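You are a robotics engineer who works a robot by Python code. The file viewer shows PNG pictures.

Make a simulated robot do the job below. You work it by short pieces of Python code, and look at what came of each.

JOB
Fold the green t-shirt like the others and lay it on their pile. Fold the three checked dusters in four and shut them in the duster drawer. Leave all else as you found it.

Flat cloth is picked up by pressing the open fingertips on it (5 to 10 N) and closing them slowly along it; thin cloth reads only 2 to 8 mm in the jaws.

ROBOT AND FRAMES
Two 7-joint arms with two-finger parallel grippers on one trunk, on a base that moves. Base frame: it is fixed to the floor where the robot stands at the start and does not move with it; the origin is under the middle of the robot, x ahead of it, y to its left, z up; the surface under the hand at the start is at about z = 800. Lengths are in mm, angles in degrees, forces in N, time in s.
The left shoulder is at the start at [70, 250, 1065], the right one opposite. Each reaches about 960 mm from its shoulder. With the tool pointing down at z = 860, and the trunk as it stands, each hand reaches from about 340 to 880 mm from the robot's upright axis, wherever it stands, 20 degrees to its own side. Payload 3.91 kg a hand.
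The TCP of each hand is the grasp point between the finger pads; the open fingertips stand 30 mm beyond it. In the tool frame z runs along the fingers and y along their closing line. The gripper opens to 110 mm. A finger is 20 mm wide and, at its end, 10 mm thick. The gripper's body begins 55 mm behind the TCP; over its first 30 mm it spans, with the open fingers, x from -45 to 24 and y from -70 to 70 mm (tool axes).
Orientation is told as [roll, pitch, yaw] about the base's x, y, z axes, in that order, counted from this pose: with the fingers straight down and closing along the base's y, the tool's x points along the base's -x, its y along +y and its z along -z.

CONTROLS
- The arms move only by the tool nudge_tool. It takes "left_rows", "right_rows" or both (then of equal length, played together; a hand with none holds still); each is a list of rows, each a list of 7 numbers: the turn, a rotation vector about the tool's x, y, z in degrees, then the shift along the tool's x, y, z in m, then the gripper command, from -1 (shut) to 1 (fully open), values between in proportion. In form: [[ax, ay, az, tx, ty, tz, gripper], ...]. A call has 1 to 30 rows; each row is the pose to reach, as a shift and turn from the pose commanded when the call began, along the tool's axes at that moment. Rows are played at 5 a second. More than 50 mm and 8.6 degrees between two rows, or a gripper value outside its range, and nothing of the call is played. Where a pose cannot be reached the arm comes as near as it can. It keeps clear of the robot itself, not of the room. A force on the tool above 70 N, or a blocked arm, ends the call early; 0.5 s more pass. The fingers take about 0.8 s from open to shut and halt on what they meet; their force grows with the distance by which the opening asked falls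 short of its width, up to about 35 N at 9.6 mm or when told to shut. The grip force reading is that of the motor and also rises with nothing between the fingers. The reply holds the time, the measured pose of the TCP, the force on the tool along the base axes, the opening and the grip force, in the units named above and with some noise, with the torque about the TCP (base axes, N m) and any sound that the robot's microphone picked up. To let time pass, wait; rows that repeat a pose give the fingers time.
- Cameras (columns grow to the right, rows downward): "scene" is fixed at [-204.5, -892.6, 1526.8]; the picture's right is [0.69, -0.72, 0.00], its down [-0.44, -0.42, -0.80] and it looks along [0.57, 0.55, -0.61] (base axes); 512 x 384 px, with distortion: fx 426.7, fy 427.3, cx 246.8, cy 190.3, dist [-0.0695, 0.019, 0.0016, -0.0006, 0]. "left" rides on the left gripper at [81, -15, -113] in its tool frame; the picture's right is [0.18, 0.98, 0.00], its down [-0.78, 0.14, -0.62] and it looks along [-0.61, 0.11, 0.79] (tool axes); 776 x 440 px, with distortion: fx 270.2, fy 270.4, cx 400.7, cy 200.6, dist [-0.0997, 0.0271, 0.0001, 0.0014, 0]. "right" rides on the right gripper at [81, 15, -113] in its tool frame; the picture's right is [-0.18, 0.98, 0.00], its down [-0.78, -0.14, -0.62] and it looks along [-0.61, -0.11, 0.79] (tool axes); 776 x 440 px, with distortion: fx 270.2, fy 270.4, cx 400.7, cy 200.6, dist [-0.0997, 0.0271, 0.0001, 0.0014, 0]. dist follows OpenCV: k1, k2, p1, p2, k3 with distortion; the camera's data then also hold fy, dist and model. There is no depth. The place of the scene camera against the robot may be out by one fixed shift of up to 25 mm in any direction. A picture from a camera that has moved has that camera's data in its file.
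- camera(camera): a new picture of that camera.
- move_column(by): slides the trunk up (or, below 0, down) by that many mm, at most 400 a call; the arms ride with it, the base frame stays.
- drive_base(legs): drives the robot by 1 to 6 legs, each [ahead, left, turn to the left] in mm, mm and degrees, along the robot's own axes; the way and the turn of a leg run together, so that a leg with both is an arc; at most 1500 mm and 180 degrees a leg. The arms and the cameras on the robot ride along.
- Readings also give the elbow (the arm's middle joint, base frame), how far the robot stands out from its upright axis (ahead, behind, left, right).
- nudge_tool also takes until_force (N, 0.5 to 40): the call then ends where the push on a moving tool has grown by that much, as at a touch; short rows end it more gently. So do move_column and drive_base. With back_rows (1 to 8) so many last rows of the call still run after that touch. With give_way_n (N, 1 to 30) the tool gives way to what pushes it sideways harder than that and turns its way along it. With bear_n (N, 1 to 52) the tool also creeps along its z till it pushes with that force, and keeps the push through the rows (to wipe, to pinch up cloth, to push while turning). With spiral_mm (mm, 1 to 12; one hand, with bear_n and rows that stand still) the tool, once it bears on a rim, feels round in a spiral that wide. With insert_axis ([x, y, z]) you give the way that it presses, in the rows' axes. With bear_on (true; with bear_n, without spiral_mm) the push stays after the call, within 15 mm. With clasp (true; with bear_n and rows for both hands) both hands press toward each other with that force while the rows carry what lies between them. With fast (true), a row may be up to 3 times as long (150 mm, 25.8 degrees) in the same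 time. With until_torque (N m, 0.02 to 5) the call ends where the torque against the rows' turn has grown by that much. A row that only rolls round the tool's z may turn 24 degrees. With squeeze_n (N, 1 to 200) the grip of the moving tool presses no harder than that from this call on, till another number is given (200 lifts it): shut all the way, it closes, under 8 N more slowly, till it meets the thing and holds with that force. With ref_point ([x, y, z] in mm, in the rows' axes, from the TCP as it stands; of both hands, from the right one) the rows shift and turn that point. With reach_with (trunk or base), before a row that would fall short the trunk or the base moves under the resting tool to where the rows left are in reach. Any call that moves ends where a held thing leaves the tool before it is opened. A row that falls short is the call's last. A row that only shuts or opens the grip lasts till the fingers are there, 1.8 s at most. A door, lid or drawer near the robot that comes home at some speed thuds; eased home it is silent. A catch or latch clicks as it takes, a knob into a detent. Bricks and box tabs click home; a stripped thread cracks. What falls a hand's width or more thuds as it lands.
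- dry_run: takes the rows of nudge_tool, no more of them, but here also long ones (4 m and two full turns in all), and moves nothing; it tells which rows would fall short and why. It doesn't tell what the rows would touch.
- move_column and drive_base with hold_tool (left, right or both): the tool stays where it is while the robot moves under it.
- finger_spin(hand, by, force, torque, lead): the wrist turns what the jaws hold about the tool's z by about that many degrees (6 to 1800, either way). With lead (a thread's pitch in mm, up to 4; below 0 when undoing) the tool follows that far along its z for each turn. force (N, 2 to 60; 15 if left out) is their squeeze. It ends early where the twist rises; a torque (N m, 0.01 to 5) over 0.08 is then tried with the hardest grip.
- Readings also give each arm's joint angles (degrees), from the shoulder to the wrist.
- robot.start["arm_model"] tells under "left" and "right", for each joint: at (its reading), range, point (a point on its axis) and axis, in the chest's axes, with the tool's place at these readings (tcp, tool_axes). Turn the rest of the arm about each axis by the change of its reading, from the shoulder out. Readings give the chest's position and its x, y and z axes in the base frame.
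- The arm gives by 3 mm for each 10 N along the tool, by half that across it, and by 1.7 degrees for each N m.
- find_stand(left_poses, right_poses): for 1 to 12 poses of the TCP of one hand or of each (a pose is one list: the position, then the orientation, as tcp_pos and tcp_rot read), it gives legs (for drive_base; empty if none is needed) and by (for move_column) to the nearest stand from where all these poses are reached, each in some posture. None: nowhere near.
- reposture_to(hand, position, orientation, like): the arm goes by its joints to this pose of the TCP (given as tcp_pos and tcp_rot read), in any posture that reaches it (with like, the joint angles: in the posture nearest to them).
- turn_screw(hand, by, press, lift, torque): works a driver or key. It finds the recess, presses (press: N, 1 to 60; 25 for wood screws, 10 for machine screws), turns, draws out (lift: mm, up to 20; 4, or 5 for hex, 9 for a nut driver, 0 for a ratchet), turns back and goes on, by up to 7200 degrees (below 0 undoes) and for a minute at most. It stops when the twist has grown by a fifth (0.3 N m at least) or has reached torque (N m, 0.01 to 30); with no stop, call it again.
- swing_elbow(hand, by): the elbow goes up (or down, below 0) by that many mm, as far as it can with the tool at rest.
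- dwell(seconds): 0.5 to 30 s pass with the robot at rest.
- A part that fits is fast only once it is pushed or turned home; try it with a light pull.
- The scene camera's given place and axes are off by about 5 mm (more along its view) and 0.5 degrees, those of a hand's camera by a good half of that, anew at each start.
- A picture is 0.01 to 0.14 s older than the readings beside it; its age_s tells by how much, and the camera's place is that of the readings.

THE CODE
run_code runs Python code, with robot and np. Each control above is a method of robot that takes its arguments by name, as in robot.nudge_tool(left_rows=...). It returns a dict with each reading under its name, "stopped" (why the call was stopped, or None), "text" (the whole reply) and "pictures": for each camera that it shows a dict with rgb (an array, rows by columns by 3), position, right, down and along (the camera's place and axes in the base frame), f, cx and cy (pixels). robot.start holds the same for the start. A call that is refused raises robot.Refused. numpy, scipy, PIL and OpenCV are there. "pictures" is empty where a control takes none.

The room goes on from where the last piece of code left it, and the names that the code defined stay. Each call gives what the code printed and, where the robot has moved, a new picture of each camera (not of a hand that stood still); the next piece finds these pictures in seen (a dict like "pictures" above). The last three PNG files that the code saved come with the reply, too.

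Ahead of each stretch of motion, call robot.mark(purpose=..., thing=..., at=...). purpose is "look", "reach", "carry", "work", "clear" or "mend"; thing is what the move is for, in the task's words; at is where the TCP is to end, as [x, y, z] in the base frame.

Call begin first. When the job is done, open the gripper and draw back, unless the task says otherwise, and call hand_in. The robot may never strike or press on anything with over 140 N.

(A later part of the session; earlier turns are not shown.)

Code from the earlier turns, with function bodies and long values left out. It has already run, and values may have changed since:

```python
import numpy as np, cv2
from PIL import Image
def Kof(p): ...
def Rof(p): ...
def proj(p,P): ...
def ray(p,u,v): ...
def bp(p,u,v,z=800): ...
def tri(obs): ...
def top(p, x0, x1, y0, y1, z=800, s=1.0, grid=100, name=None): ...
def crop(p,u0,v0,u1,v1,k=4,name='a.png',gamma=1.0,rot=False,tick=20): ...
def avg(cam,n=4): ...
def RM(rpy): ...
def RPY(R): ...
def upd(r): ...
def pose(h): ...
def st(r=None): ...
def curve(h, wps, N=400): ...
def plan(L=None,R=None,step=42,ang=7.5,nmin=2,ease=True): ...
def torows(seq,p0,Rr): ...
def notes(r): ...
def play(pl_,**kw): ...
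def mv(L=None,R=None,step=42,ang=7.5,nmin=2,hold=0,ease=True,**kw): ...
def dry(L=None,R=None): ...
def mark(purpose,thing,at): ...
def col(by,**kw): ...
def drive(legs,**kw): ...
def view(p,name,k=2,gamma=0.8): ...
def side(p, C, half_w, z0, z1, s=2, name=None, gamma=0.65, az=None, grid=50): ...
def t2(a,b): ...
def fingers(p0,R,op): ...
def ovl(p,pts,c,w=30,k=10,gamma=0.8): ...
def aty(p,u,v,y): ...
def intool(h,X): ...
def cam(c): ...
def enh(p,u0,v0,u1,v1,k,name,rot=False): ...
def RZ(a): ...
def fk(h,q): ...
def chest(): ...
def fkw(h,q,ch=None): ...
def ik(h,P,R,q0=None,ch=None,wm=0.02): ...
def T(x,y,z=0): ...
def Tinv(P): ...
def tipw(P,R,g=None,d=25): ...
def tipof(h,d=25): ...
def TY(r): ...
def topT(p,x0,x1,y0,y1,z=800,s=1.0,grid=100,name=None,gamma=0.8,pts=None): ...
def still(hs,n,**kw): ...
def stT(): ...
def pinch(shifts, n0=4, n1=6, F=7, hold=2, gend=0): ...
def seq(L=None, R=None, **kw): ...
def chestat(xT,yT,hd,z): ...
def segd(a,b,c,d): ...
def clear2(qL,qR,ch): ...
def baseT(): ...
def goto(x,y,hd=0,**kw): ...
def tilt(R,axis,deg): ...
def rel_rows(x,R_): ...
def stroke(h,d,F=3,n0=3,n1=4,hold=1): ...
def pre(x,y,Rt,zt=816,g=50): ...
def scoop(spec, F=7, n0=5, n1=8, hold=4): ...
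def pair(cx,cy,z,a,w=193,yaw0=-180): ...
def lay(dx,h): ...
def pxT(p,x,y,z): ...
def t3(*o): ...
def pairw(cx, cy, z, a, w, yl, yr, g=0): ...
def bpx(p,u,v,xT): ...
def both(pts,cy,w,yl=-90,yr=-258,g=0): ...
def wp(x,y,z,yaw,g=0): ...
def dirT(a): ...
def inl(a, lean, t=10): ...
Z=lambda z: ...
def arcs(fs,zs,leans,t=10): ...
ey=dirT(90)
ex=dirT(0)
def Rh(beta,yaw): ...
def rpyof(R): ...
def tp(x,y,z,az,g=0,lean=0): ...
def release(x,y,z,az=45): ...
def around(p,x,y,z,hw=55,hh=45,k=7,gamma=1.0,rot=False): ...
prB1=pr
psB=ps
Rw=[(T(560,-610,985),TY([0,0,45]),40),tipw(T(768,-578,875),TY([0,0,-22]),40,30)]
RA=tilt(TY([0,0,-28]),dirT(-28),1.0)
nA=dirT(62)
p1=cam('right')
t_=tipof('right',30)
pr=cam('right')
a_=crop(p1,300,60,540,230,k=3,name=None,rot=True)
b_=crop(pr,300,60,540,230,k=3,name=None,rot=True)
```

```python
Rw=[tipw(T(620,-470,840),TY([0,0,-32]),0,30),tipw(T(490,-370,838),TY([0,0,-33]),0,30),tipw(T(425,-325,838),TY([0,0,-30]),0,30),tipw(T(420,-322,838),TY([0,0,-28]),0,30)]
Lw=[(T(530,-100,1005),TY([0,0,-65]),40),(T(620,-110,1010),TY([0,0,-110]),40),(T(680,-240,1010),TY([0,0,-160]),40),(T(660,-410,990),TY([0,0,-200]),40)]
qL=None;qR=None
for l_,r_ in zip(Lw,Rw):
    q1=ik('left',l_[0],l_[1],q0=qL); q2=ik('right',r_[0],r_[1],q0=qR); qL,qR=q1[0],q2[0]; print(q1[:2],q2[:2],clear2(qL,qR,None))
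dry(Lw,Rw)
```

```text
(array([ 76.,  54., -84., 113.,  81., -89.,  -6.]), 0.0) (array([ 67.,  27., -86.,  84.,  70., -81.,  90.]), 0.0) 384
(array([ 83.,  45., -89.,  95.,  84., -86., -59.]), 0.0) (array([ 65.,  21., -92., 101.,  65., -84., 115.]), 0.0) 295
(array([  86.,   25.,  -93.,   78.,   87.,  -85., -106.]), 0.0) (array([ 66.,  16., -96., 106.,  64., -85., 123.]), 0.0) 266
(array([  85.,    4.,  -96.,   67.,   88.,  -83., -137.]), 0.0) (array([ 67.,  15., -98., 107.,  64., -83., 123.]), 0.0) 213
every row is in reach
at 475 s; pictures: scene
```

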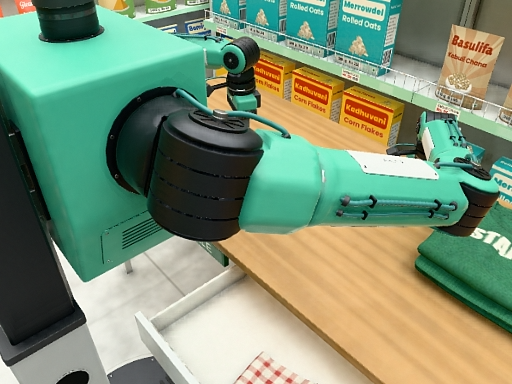

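```python
r=mv(Lw,Rw,step=34); stT()
pl=avg('left',3); pr=avg('right',2); ps=avg('scene',3)
crop(pl,260,0,560,240,k=4,name='a.png')
topT(pl,400,760,-560,-240,z=812,s=3,grid=50,name='b.png')
```

```text
> left joints allow a turn about the tool's z of: [30.0, -330.0]
  > right joints allow a turn about the tool's z of: [70.0, -300.0]
L T [ 659.4 -411.4  989.4] [-0.2, -0.2, 155.2] F [0.4, -0.2, 0.5] op 39.8 0.1 q [80, 5, -86, 68, 79, -90, -137]
R T [ 417.7 -324.8  868.5] [-0.1, 0.0, -33.0] F [0.0, 0.8, -0.4] op 2.5 34.8 q [60, 16, -90, 108, 60, -91, 120]
at 481 s; pictures: scene, right, left, a.png, b.png
```

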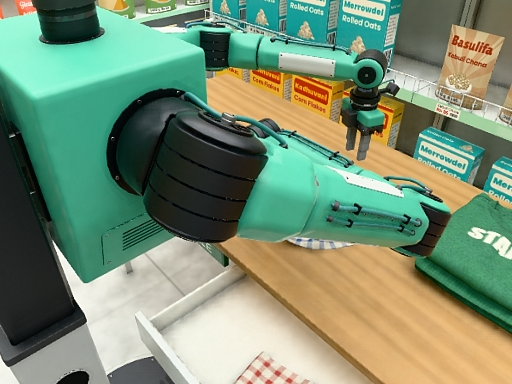

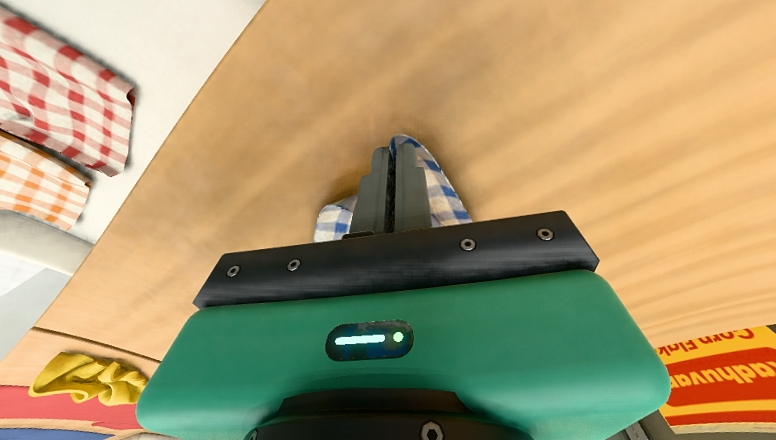

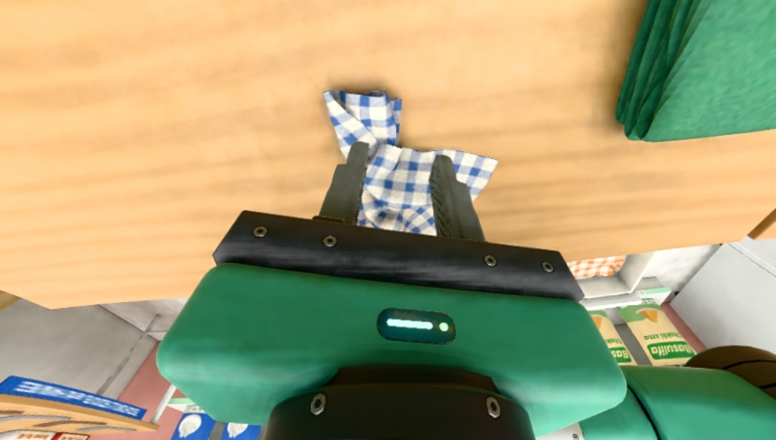

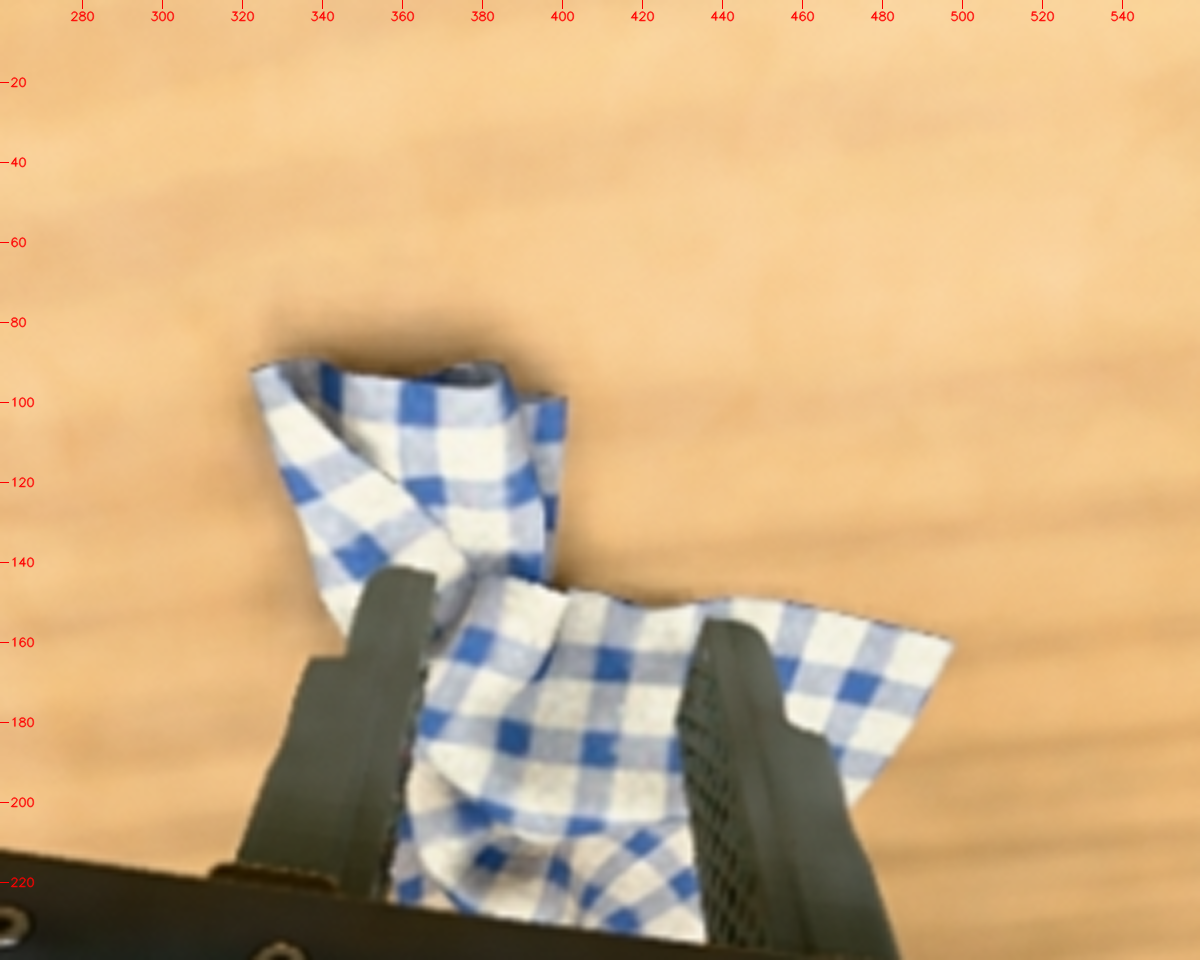

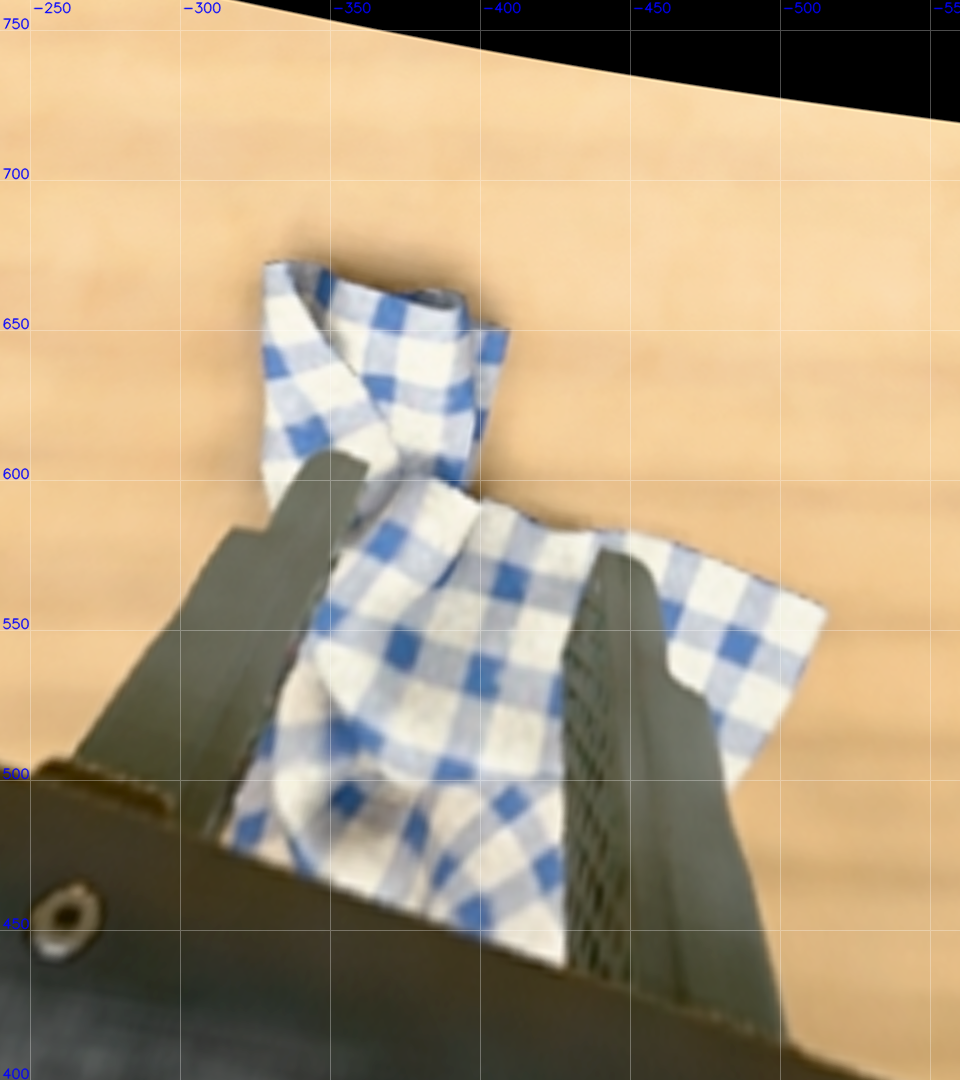

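```python
print([Tinv(bp(pl,u_,v_,802)).round() for u_,v_ in ((497.5,159.5),(472,200),(460,150))])
Bc=bp(pl,497.5,159.5,802)*[1,1,0]
gB=Bc+dirT(152)*18+dirT(62)*11
wl=tipw(gB+Z(805),TY([0,0,-208]),38,30); q1=ik('left',wl[0],wl[1]); print(Tinv(gB),q1)
for P,t in (((418,-325),0),((390,-400),0),((380,-450),0),((370,-470),8),((370,-420),10)):
    wr=tipw(T(*P,845),tilt(TY([0,0,-20]),ey,-t),0,30); q2=ik('right',wr[0],wr[1]); print(P,t,q2,clear2(q1[0],q2[0],None))
```

```text
[array([ 552., -518.,  802.]), array([ 490., -485.,  802.]), array([ 573., -471.,  802.])]
[ 540.97 -499.9     0.  ] (array([  67.,   -4.,  -96.,   69.,   70.,  -78., -131.]), 0.0, 0.0, array([ 425., -189., 1106.]))
(418, -325) 0 (array([ 65.,  16., -95., 108.,  64., -86., 114.]), 0.0, 0.0, array([ 368., -727., 1099.])) 69
(390, -400) 0 (array([ 64.,  27., -97., 119.,  61., -86., 115.]), 0.0, 0.0, array([ 336., -799., 1102.])) 119
(380, -450) 0 (array([ 63.,  35., -96., 124.,  59., -85., 112.]), 0.0, 0.0, array([ 305., -847., 1108.])) 139
(370, -470) 8 (array([ 61.,  38., -99., 131.,  48., -86., 116.]), 0.0, 0.0, array([ 288., -865., 1105.])) 186
(370, -420) 10 (array([  63.,   29., -101.,  128.,   47.,  -89.,  122.]), 0.0, 0.0, array([ 323., -814., 1096.])) 177
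at 481 s; pictures: none, as the robot has not moved
```

```python
mark('reach','blue checked duster',gB+Z(835))
RB=RM(TY([0,0,-208]))
Rw=[tipw(T(390,-375,850),tilt(TY([0,0,-24]),ey,-6),0,30),tipw(T(378,-405,855),tilt(TY([0,0,-20]),ey,-9),0,30),tipw(T(378,-407,855),tilt(TY([0,0,-20]),ey,-9),0,30)]
Lw=[(T(630,-440,965),TY([0,0,-203]),38),tipw(gB+Z(890)+ex*30,RB,38,30),tipw(gB+Z(830),RB,38,30)]
dry(Lw,Rw)
r=mv(Lw,Rw,step=32); stT()
pl=avg('left',2); crop(pl,290,70,510,230,k=5,name='a.png')
topT(pl,480,600,-560,-440,z=802,s=7,grid=10,name='b.png')
```

```text
every row is in reach
  > left joints allow a turn about the tool's z of: [40.0, -290.0]
  > right joints allow a turn about the tool's z of: [80.0, -330.0]
L T [ 540.6 -500.   861.4] [-0.3, 0.1, 147.2] F [-0.2, 0.4, 0.5] op 38.1 0.0 q [69, -3, -94, 73, 70, -81, -130]
R T [ 374.5 -406.3  884.9] [2.9, -8.1, -24.9] F [-0.1, 0.2, 0.3] op 2.5 35.1 q [61, 27, -96, 126, 49, -92, 120]
at 484 s; pictures: scene, right, left, a.png, b.png
```

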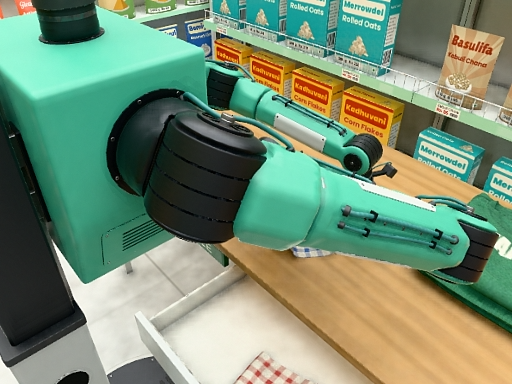

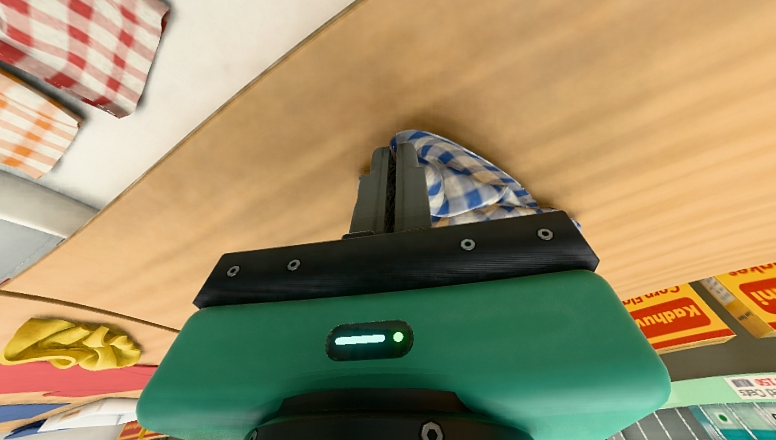

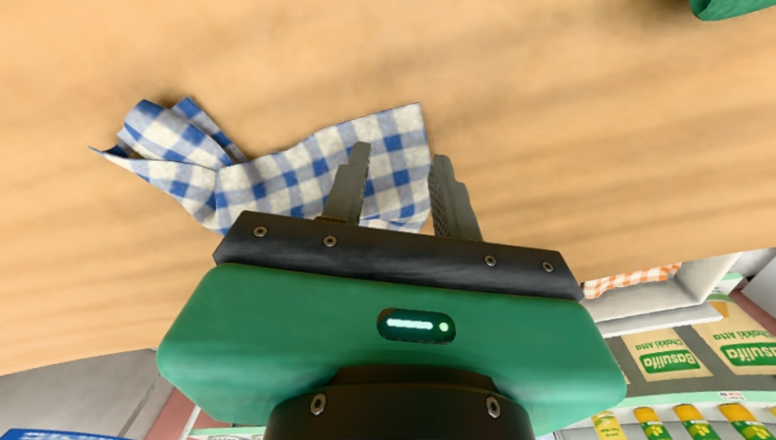

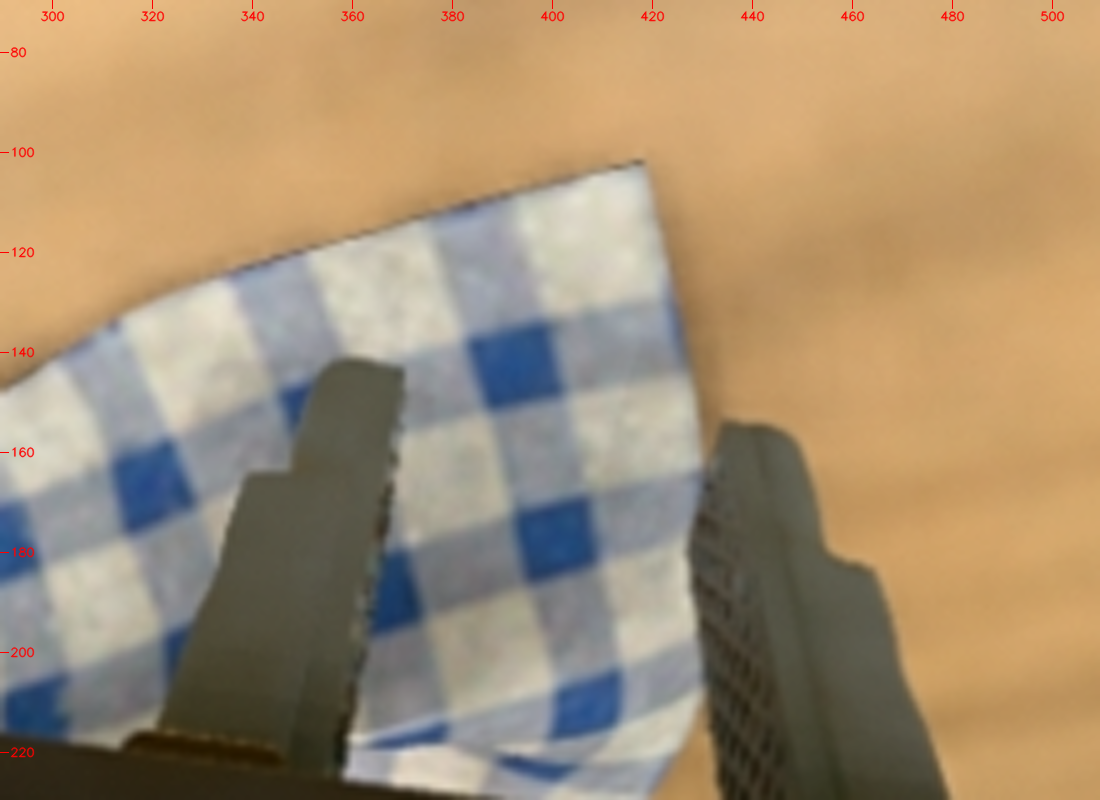

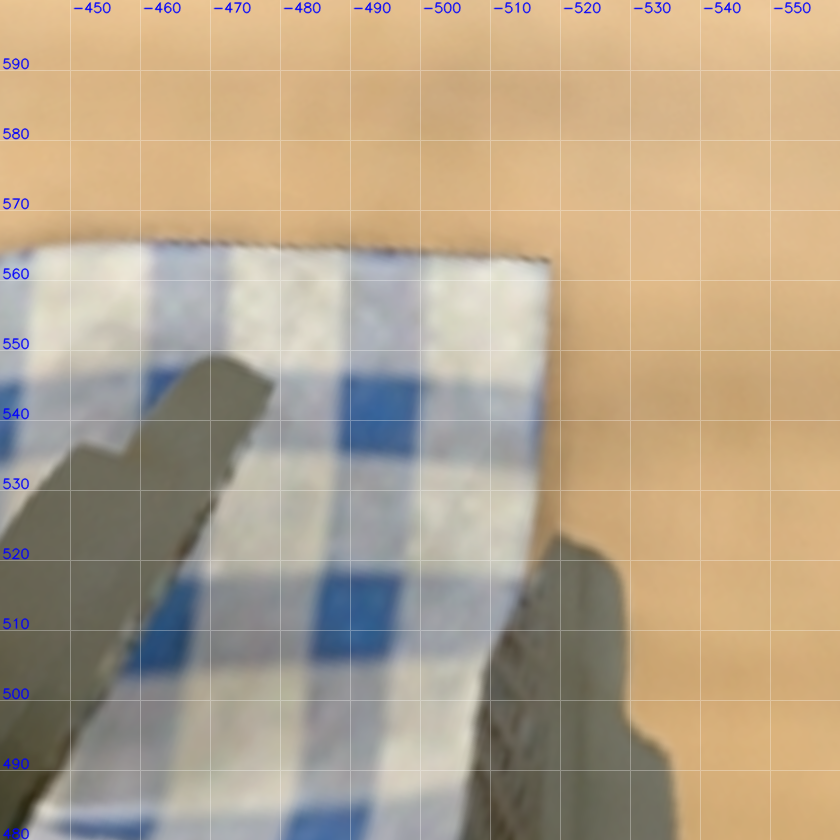

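```python
RB=RM(TY([0,0,-185])); gB=T(546,-506.5,0)
r=mv([tipw(gB+Z(808),RB,38,30)],None)
r=scoop({'left':(dirT(-5),0.5,dirT(85)*9)},F=7,n0=4,n1=7,hold=4); stT()
mark('carry','blue checked duster',T(400,-354,1190))
tL=tipof('left',30); tR=tipof('right',30)
r=mv([tipw(tL+Z(65)+ey*15,TY([0,0,-183]),0,30)],[tipw(tR+Z(25)-ey*15,tilt(TY([0,0,-15]),ey,-7),0,30)],step=30); stT()
pl=cam('left'); crop(pl,250,50,510,230,k=4,name='a.png')
```

```text
> left joints allow a turn about the tool's z of: [60.0, -270.0]
  > left joints allow a turn about the tool's z of: [60.0, -260.0]
L T [ 547.4 -499.   831.6] [-1.7, -0.2, 170.3] F [-0.7, -1.0, 6.7] op 2.3 34.7 q [66, -4, -94, 68, 67, -81, -109]
R T [ 374.2 -406.3  885.1] [3.0, -8.2, -24.8] F [0.2, 1.1, -0.3] op 2.5 35.0 q [61, 27, -96, 126, 49, -92, 120]
  > left joints allow a turn about the tool's z of: [70.0, -300.0]
  > right joints allow a turn about the tool's z of: [80.0, -320.0]
L T [ 546.8 -483.3  894.9] [-0.6, 0.0, 172.1] F [0.2, 0.0, 0.7] op 2.3 35.0 q [70, 0, -90, 77, 70, -86, -105]
R T [ 376.6 -423.   909. ] [2.2, -6.8, -20.1] F [0.3, 0.2, -0.8] op 2.5 35.1 q [64, 30, -95, 129, 54, -92, 114]
at 490 s; pictures: scene, right, left, a.png
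```

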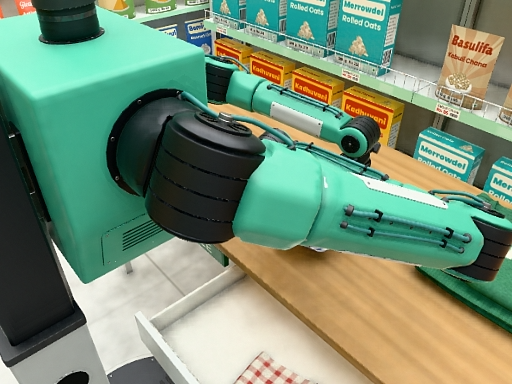

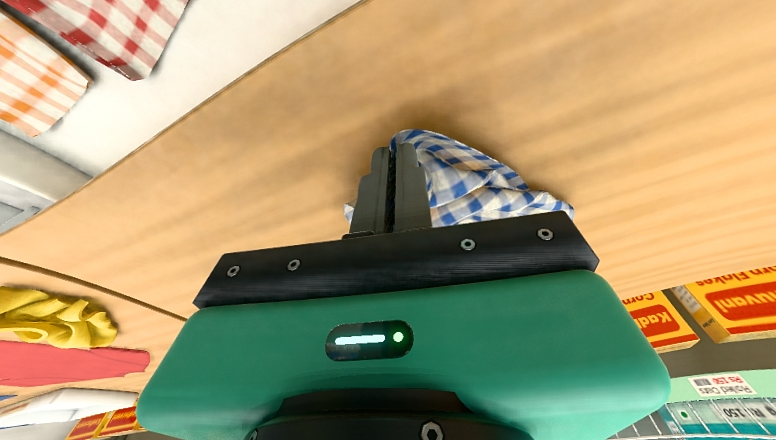

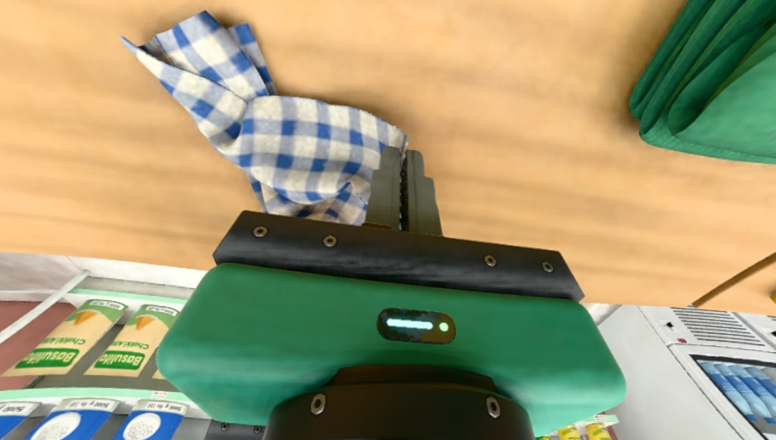

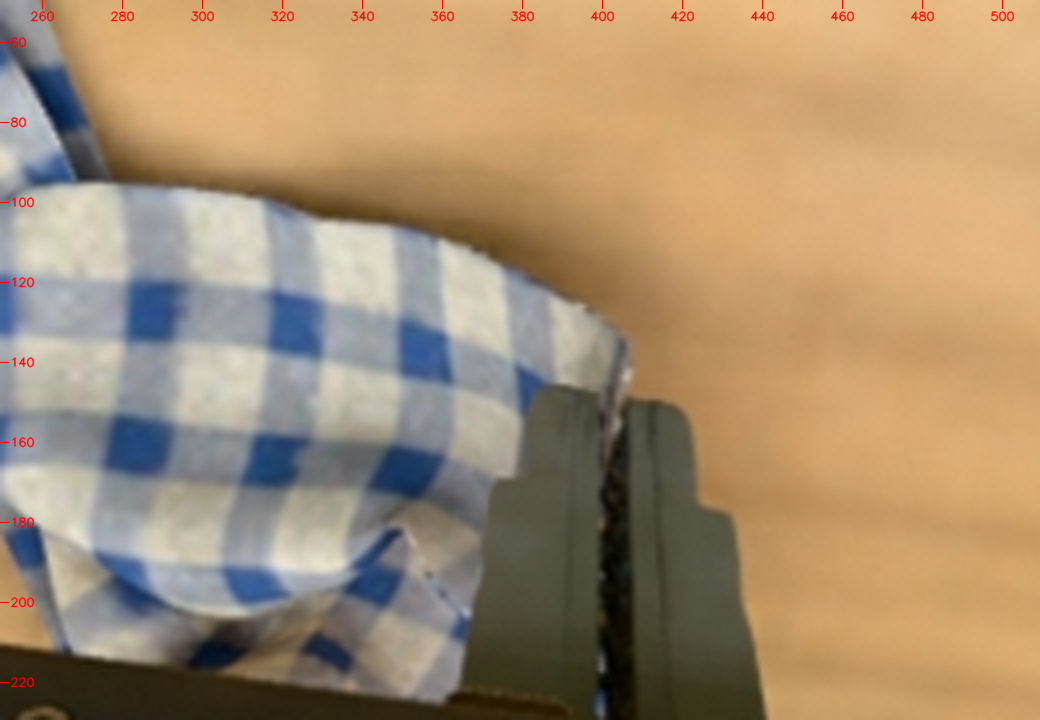

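```python
W=[pairw(475,-440,1020,10,195,-160,10),pairw(485,-410,1125,55,225,-120,55),pairw(490,-384,1190,90,250,-90,90)]
qL=None;qR=None
for l_,r_ in W:
    q1=ik('left',l_[0],l_[1],q0=qL); q2=ik('right',r_[0],r_[1],q0=qR); qL,qR=q1[0],q2[0]; print(q1[:2],q2[:2],clear2(qL,qR,None))
dry([w[0] for w in W],[w[1] for w in W])
r=mv([w[0] for w in W],[w[1] for w in W]); stT()
if not r['stopped']:
    r=goto(-105,-300)
    pL,RLc=pose('left'); pR,RRc=pose('right')
    r=seq([(pL+T(0,3*i,0),RLc,0) for i in range(1,6)],[(pR+T(0,-3*i,0),RRc,0) for i in range(1,6)],until_force=2.5)
    print(np.linalg.norm(pose('left')[0]-pose('right')[0])); stT()
ps=avg('scene',2); pl=cam('left');pr=cam('right')
a_=crop(pl,330,40,470,230,k=5,name=None); b_=crop(pr,330,40,470,230,k=5,name=None)
Image.fromarray(np.hstack([a_,b_])).save('b.png'); crop(ps,170,40,350,280,k=4,name='a.png')
```

```text
(array([ 84.,   9., -90.,  86.,  84., -89., -83.]), 0.0) (array([ 83.,  36., -93., 133.,  81., -89.,  87.]), 0.0) 195
(array([ 99.,  24., -94., 100.,  98., -89., -44.]), 0.0) (array([ 99.,  44., -91., 129.,  99., -90.,  30.]), 0.0) 228
(array([112.,  34., -98., 113., 109., -87., -12.]), 0.0) (array([109.,  42., -94., 116., 107., -92., -16.]), 0.0) 254
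every row is in reach
  > left joints allow a turn about the tool's z of: [160.0, -180.0]
  > right joints allow a turn about the tool's z of: [190.0, -160.0]
  off left 4.4
  off right 4.8
L T [ 489.  -256.8 1186.3] [0.1, -0.4, -94.7] F [0.2, -0.5, 0.7] op 2.3 35.2 q [96, 34, -78, 114, 101, -101, -8]
R T [ 488.3 -504.5 1189.8] [-0.4, 0.1, 85.5] F [0.2, -0.1, 0.2] op 2.5 34.9 q [97, 41, -78, 117, 101, -102, -13]
base T [-106.  -304.9   -0.1]
  > left joints allow a turn about the tool's z of: [160.0, -180.0]
  > right joints allow a turn about the tool's z of: [190.0, -160.0]
  > stopped in row 4 (left hand): the force on the tool changed by as much as was asked; the commanded pose now lies on the row's line, as far along as the tool got
STOPPED stopped in row 4 (left hand): the force on the tool changed by as much as was asked; the commanded pose now lies on the row's line, as far along as the tool got
  off left 7.3
  off right 8.9
263.8259464116446
L T [ 378.8 -197.1 1186.6] [0.1, -0.5, -94.8] F [0.0, -1.5, -0.6] op 2.3 34.8 q [96, 35, -78, 115, 101, -101, -8]
R T [ 379.3 -460.9 1191.2] [0.0, 0.1, 85.3] F [0.8, 1.3, 0.7] op 2.5 34.4 q [96, 42, -78, 117, 102, -102, -14]
at 499 s; pictures: scene, right, left, b.png, a.png
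```

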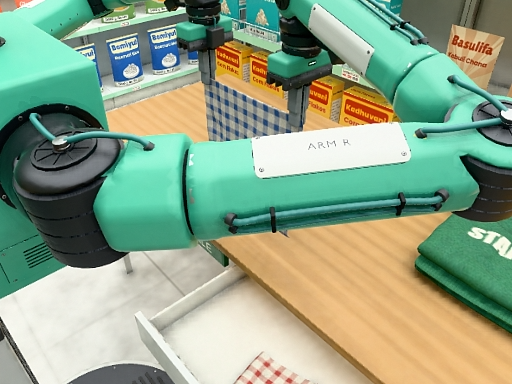

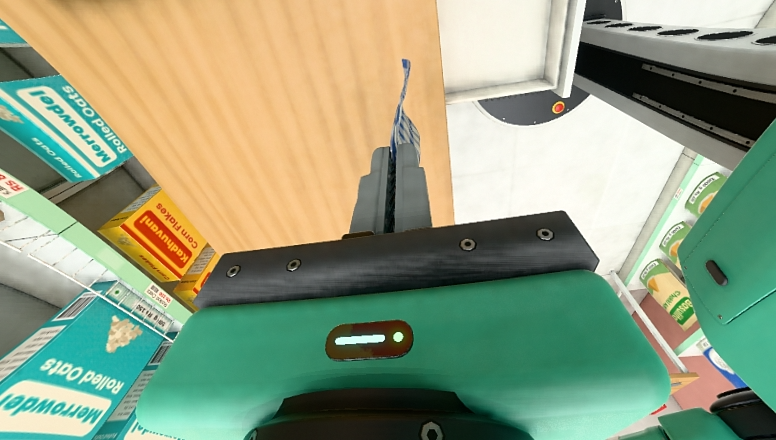

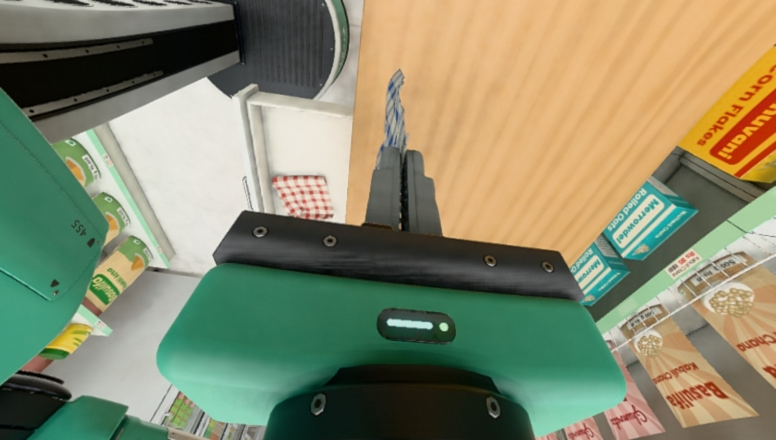

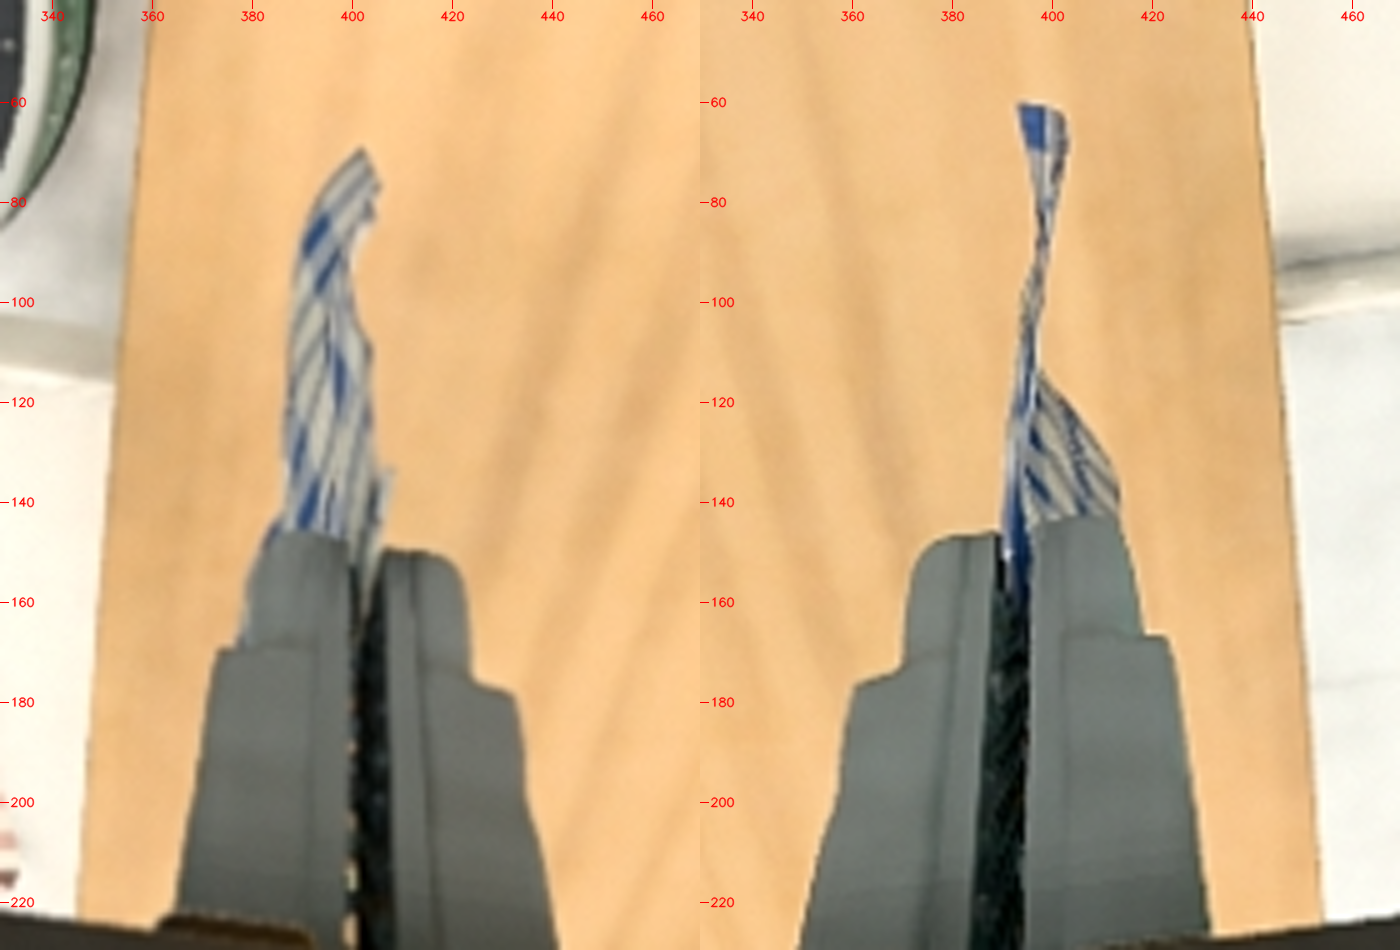

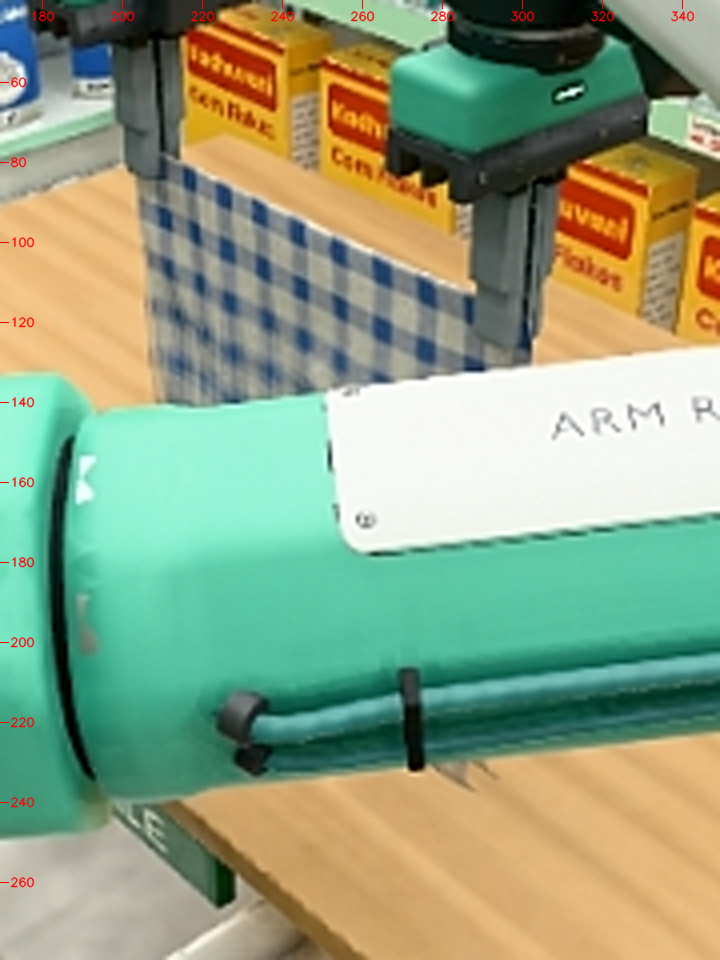

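```python
mark('work','blue checked duster',T(635,-329,862))
L_,R_=both([(345,1112),(342,1072),(400,992),(493,903),(582,850),(635,832)],-329,260,-90,90)
r=mv(L_,R_,step=32); stT()
ps=avg('scene',3); pl=avg('left',2);pr=avg('right',2)
a_=topT(pl,300,700,-350,-130,z=802,s=2.5,grid=50); b_=topT(pr,300,700,-530,-310,z=802,s=2.5,grid=50)
Image.fromarray(np.hstack([a_,b_])).save('b.png')
topT(ps,300,700,-530,-130,z=802,s=2,grid=50,name='a.png')
```

```text
> left joints allow a turn about the tool's z of: [120.0, -220.0]
  > right joints allow a turn about the tool's z of: [230.0, -110.0]
L T [ 637.1 -198.1  861.5] [0.2, 0.2, -94.8] F [-0.1, -0.4, -1.4] op 2.3 35.1 q [73, 13, -90, 51, 79, -76, -50]
R T [ 634.  -460.2  862.2] [-0.1, 0.1, 85.4] F [0.1, 0.6, 0.6] op 2.5 34.7 q [73, 18, -90, 54, 79, -76, -53]
at 503 s; pictures: scene, right, left, b.png, a.png
```

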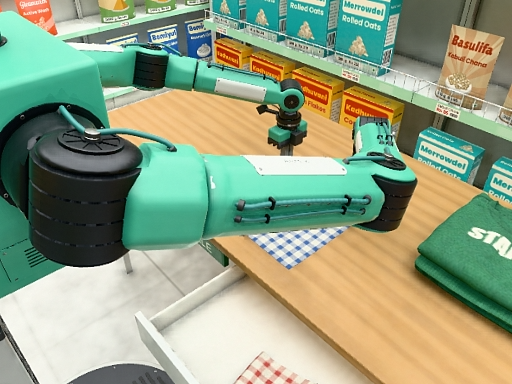

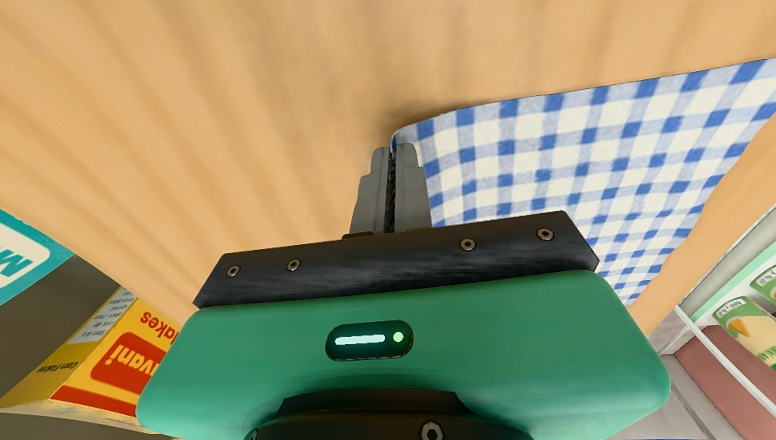

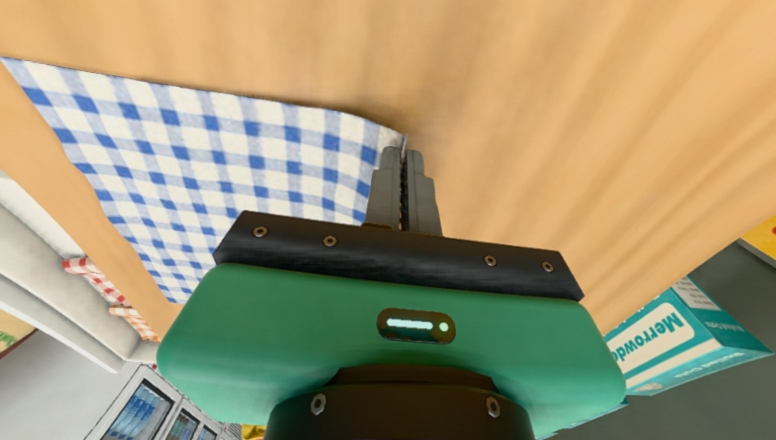

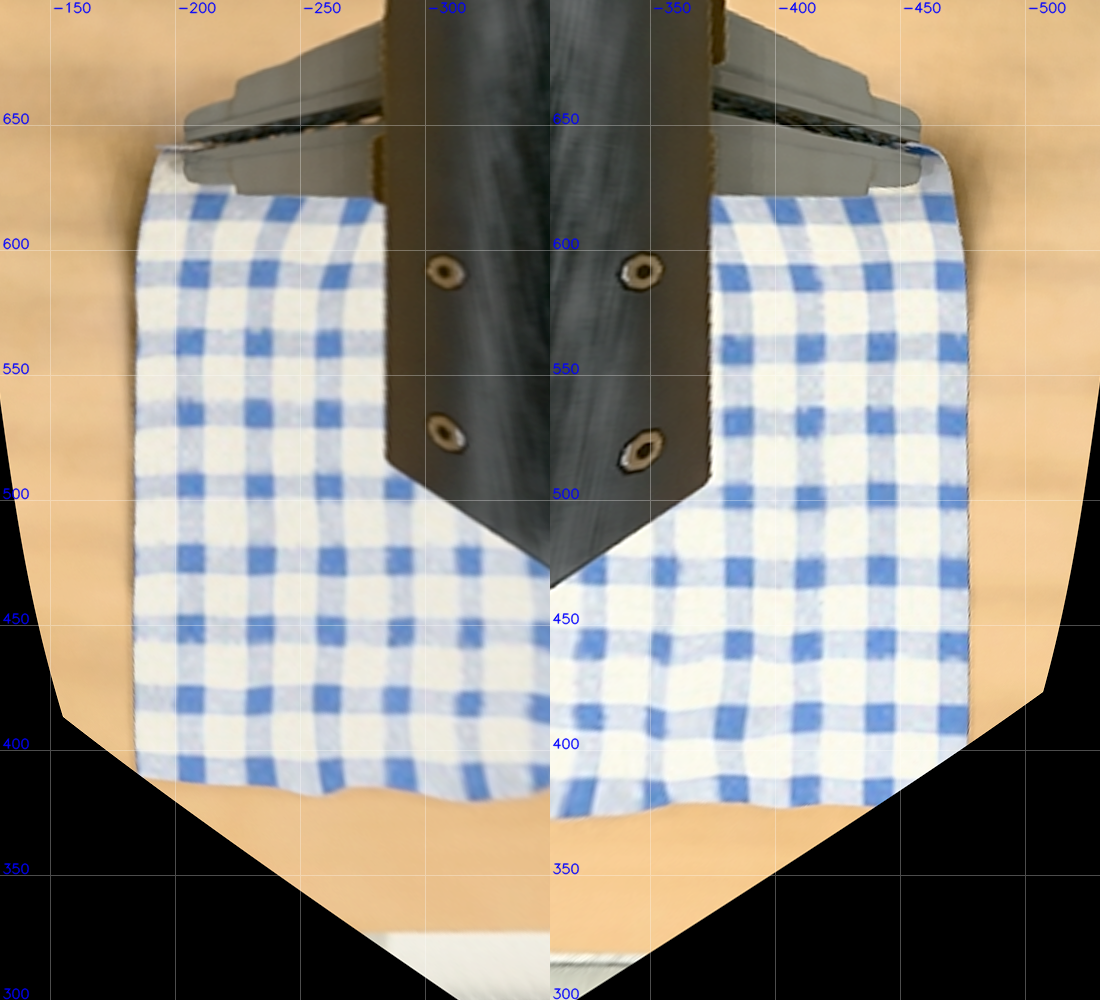

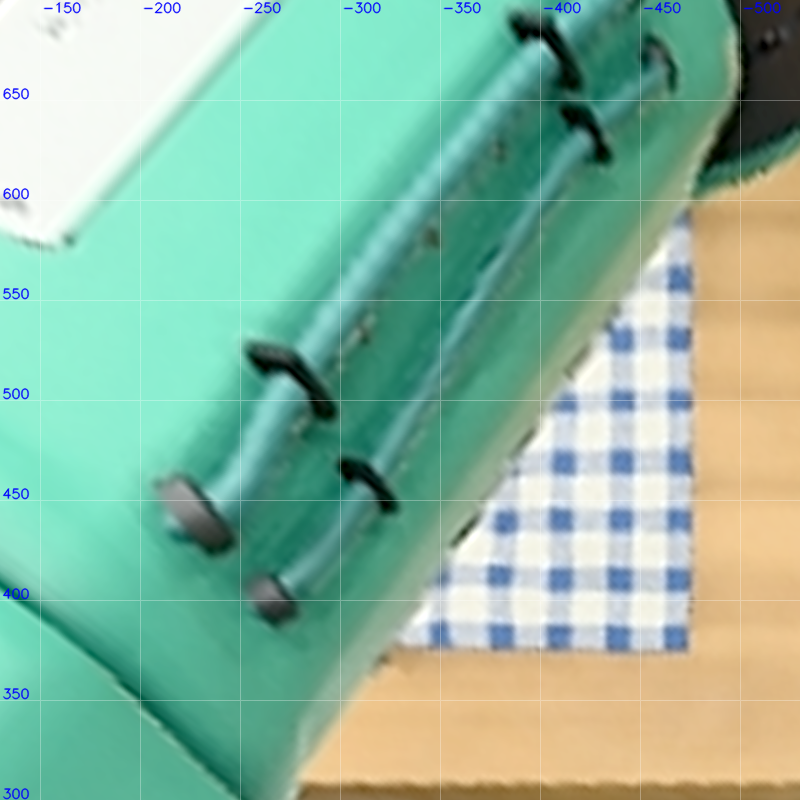

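```python
mark('work','blue checked duster',T(404,-330,843))
pts=[(585,882),(520,903),(452,872),(405,816)]
L_=[wp(x,-200,z,-90) for x,z in pts]; R_=[wp(x,-461,z,90) for x,z in pts]
r=mv(L_,R_,step=28); stT()
pl=avg('left',2);pr=avg('right',2)
a_=topT(pl,340,580,-310,-140,z=804,s=4,grid=20); b_=topT(pr,340,580,-520,-350,z=804,s=4,grid=20)
Image.fromarray(np.hstack([a_,b_])).save('b.png')
```

```text
> left joints allow a turn about the tool's z of: [160.0, -220.0]
  > right joints allow a turn about the tool's z of: [230.0, -150.0]
L T [ 404.6 -199.5  847.1] [-0.1, -0.1, -94.7] F [0.0, -0.2, 0.5] op 2.3 35.2 q [69, 32, -97, 103, 68, -76, -15]
R T [ 405.8 -460.2  845.7] [0.0, -0.2, 84.6] F [0.1, -0.2, 0.5] op 2.5 35.7 q [68, 39, -96, 105, 67, -76, -20]
at 506 s; pictures: scene, right, left, b.png
```

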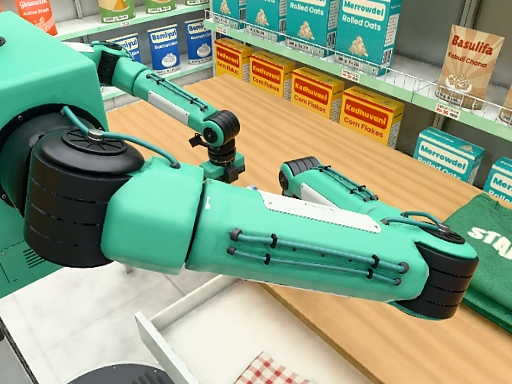

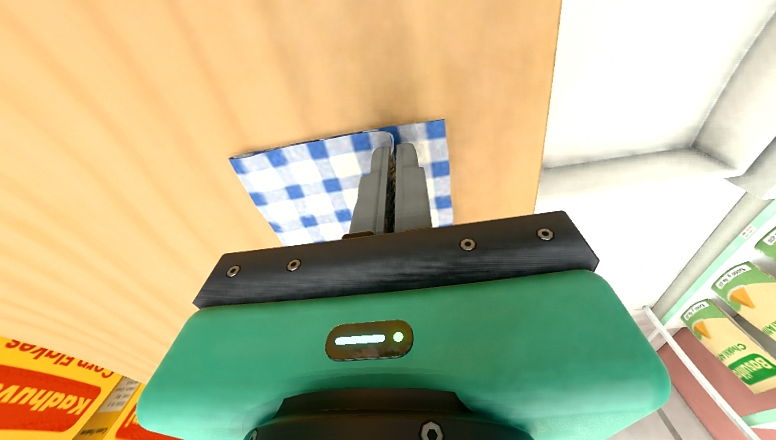

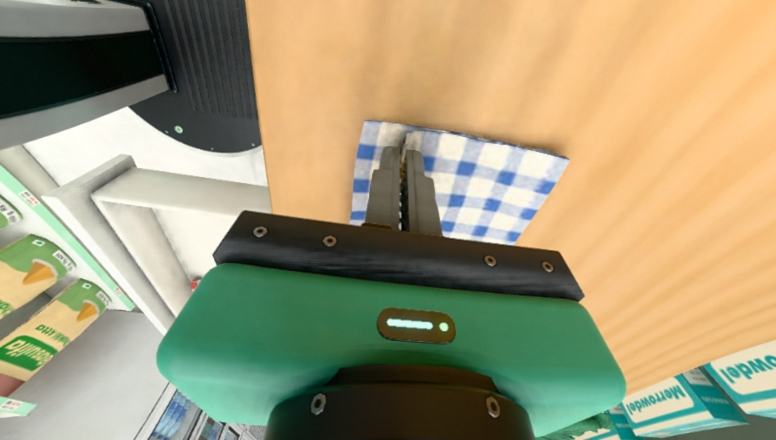

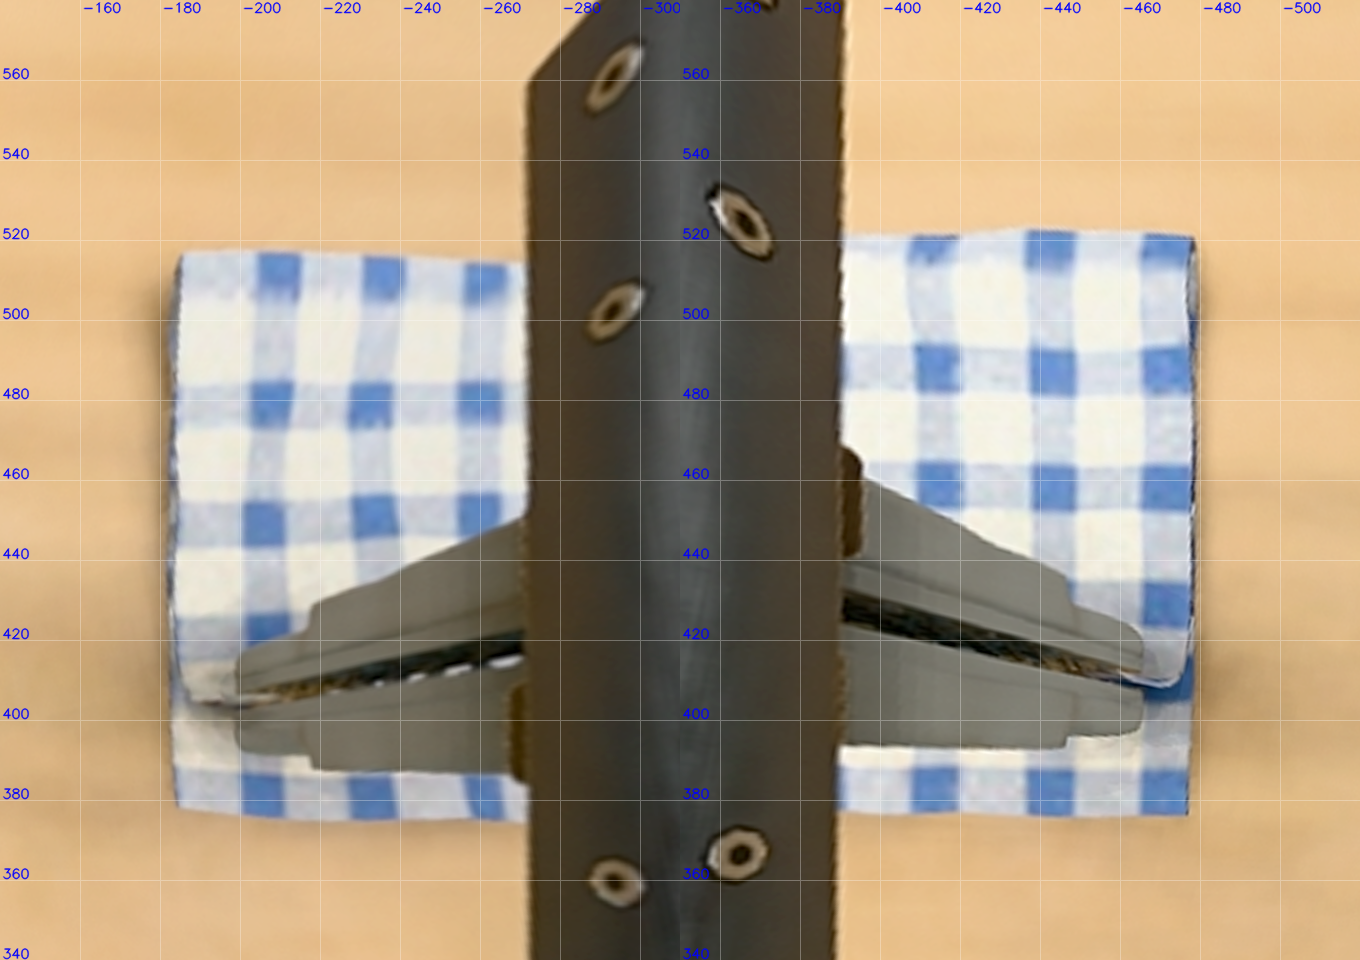

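```python
r=seq([wp(409,-200,817,-90),wp(412,-200,811,-90)],[wp(406,-461,815,90),wp(406,-461,811,90)])
rows=[(-5,811,16),(-12,811,30),(-20,810,32),(-33,810,32),(-47,814,32),(-53,850,36),(-42,892,40)]
mark('clear','blue checked duster',T(390,-330,925))
r=seq([wp(412+d_,-200,z,-90,g) for d_,z,g in rows],[wp(406+d_,-461,z,90,g) for d_,z,g in rows]); stT()
pl=avg('left',2);pr=avg('right',2)
a_=topT(pl,340,580,-350,-140,z=804,s=3.6,grid=20); b_=topT(pr,340,580,-520,-310,z=804,s=3.6,grid=20)
Image.fromarray(np.hstack([a_,b_])).save('b.png')
```

```text
> left joints allow a turn about the tool's z of: [160.0, -230.0]
  > right joints allow a turn about the tool's z of: [230.0, -150.0]
  > left joints allow a turn about the tool's z of: [160.0, -200.0]
  > right joints allow a turn about the tool's z of: [190.0, -160.0]
L T [ 369.5 -197.7  920.8] [-0.2, -0.1, -94.7] F [-1.0, -0.5, -0.4] op 40.2 0.1 q [74, 35, -95, 114, 72, -82, -9]
R T [ 363.3 -460.5  923.2] [0.2, 0.4, 85.1] F [-0.1, -0.4, -0.6] op 40.6 0.2 q [73, 42, -94, 118, 71, -83, -13]
at 509 s; pictures: scene, right, left, b.png
```

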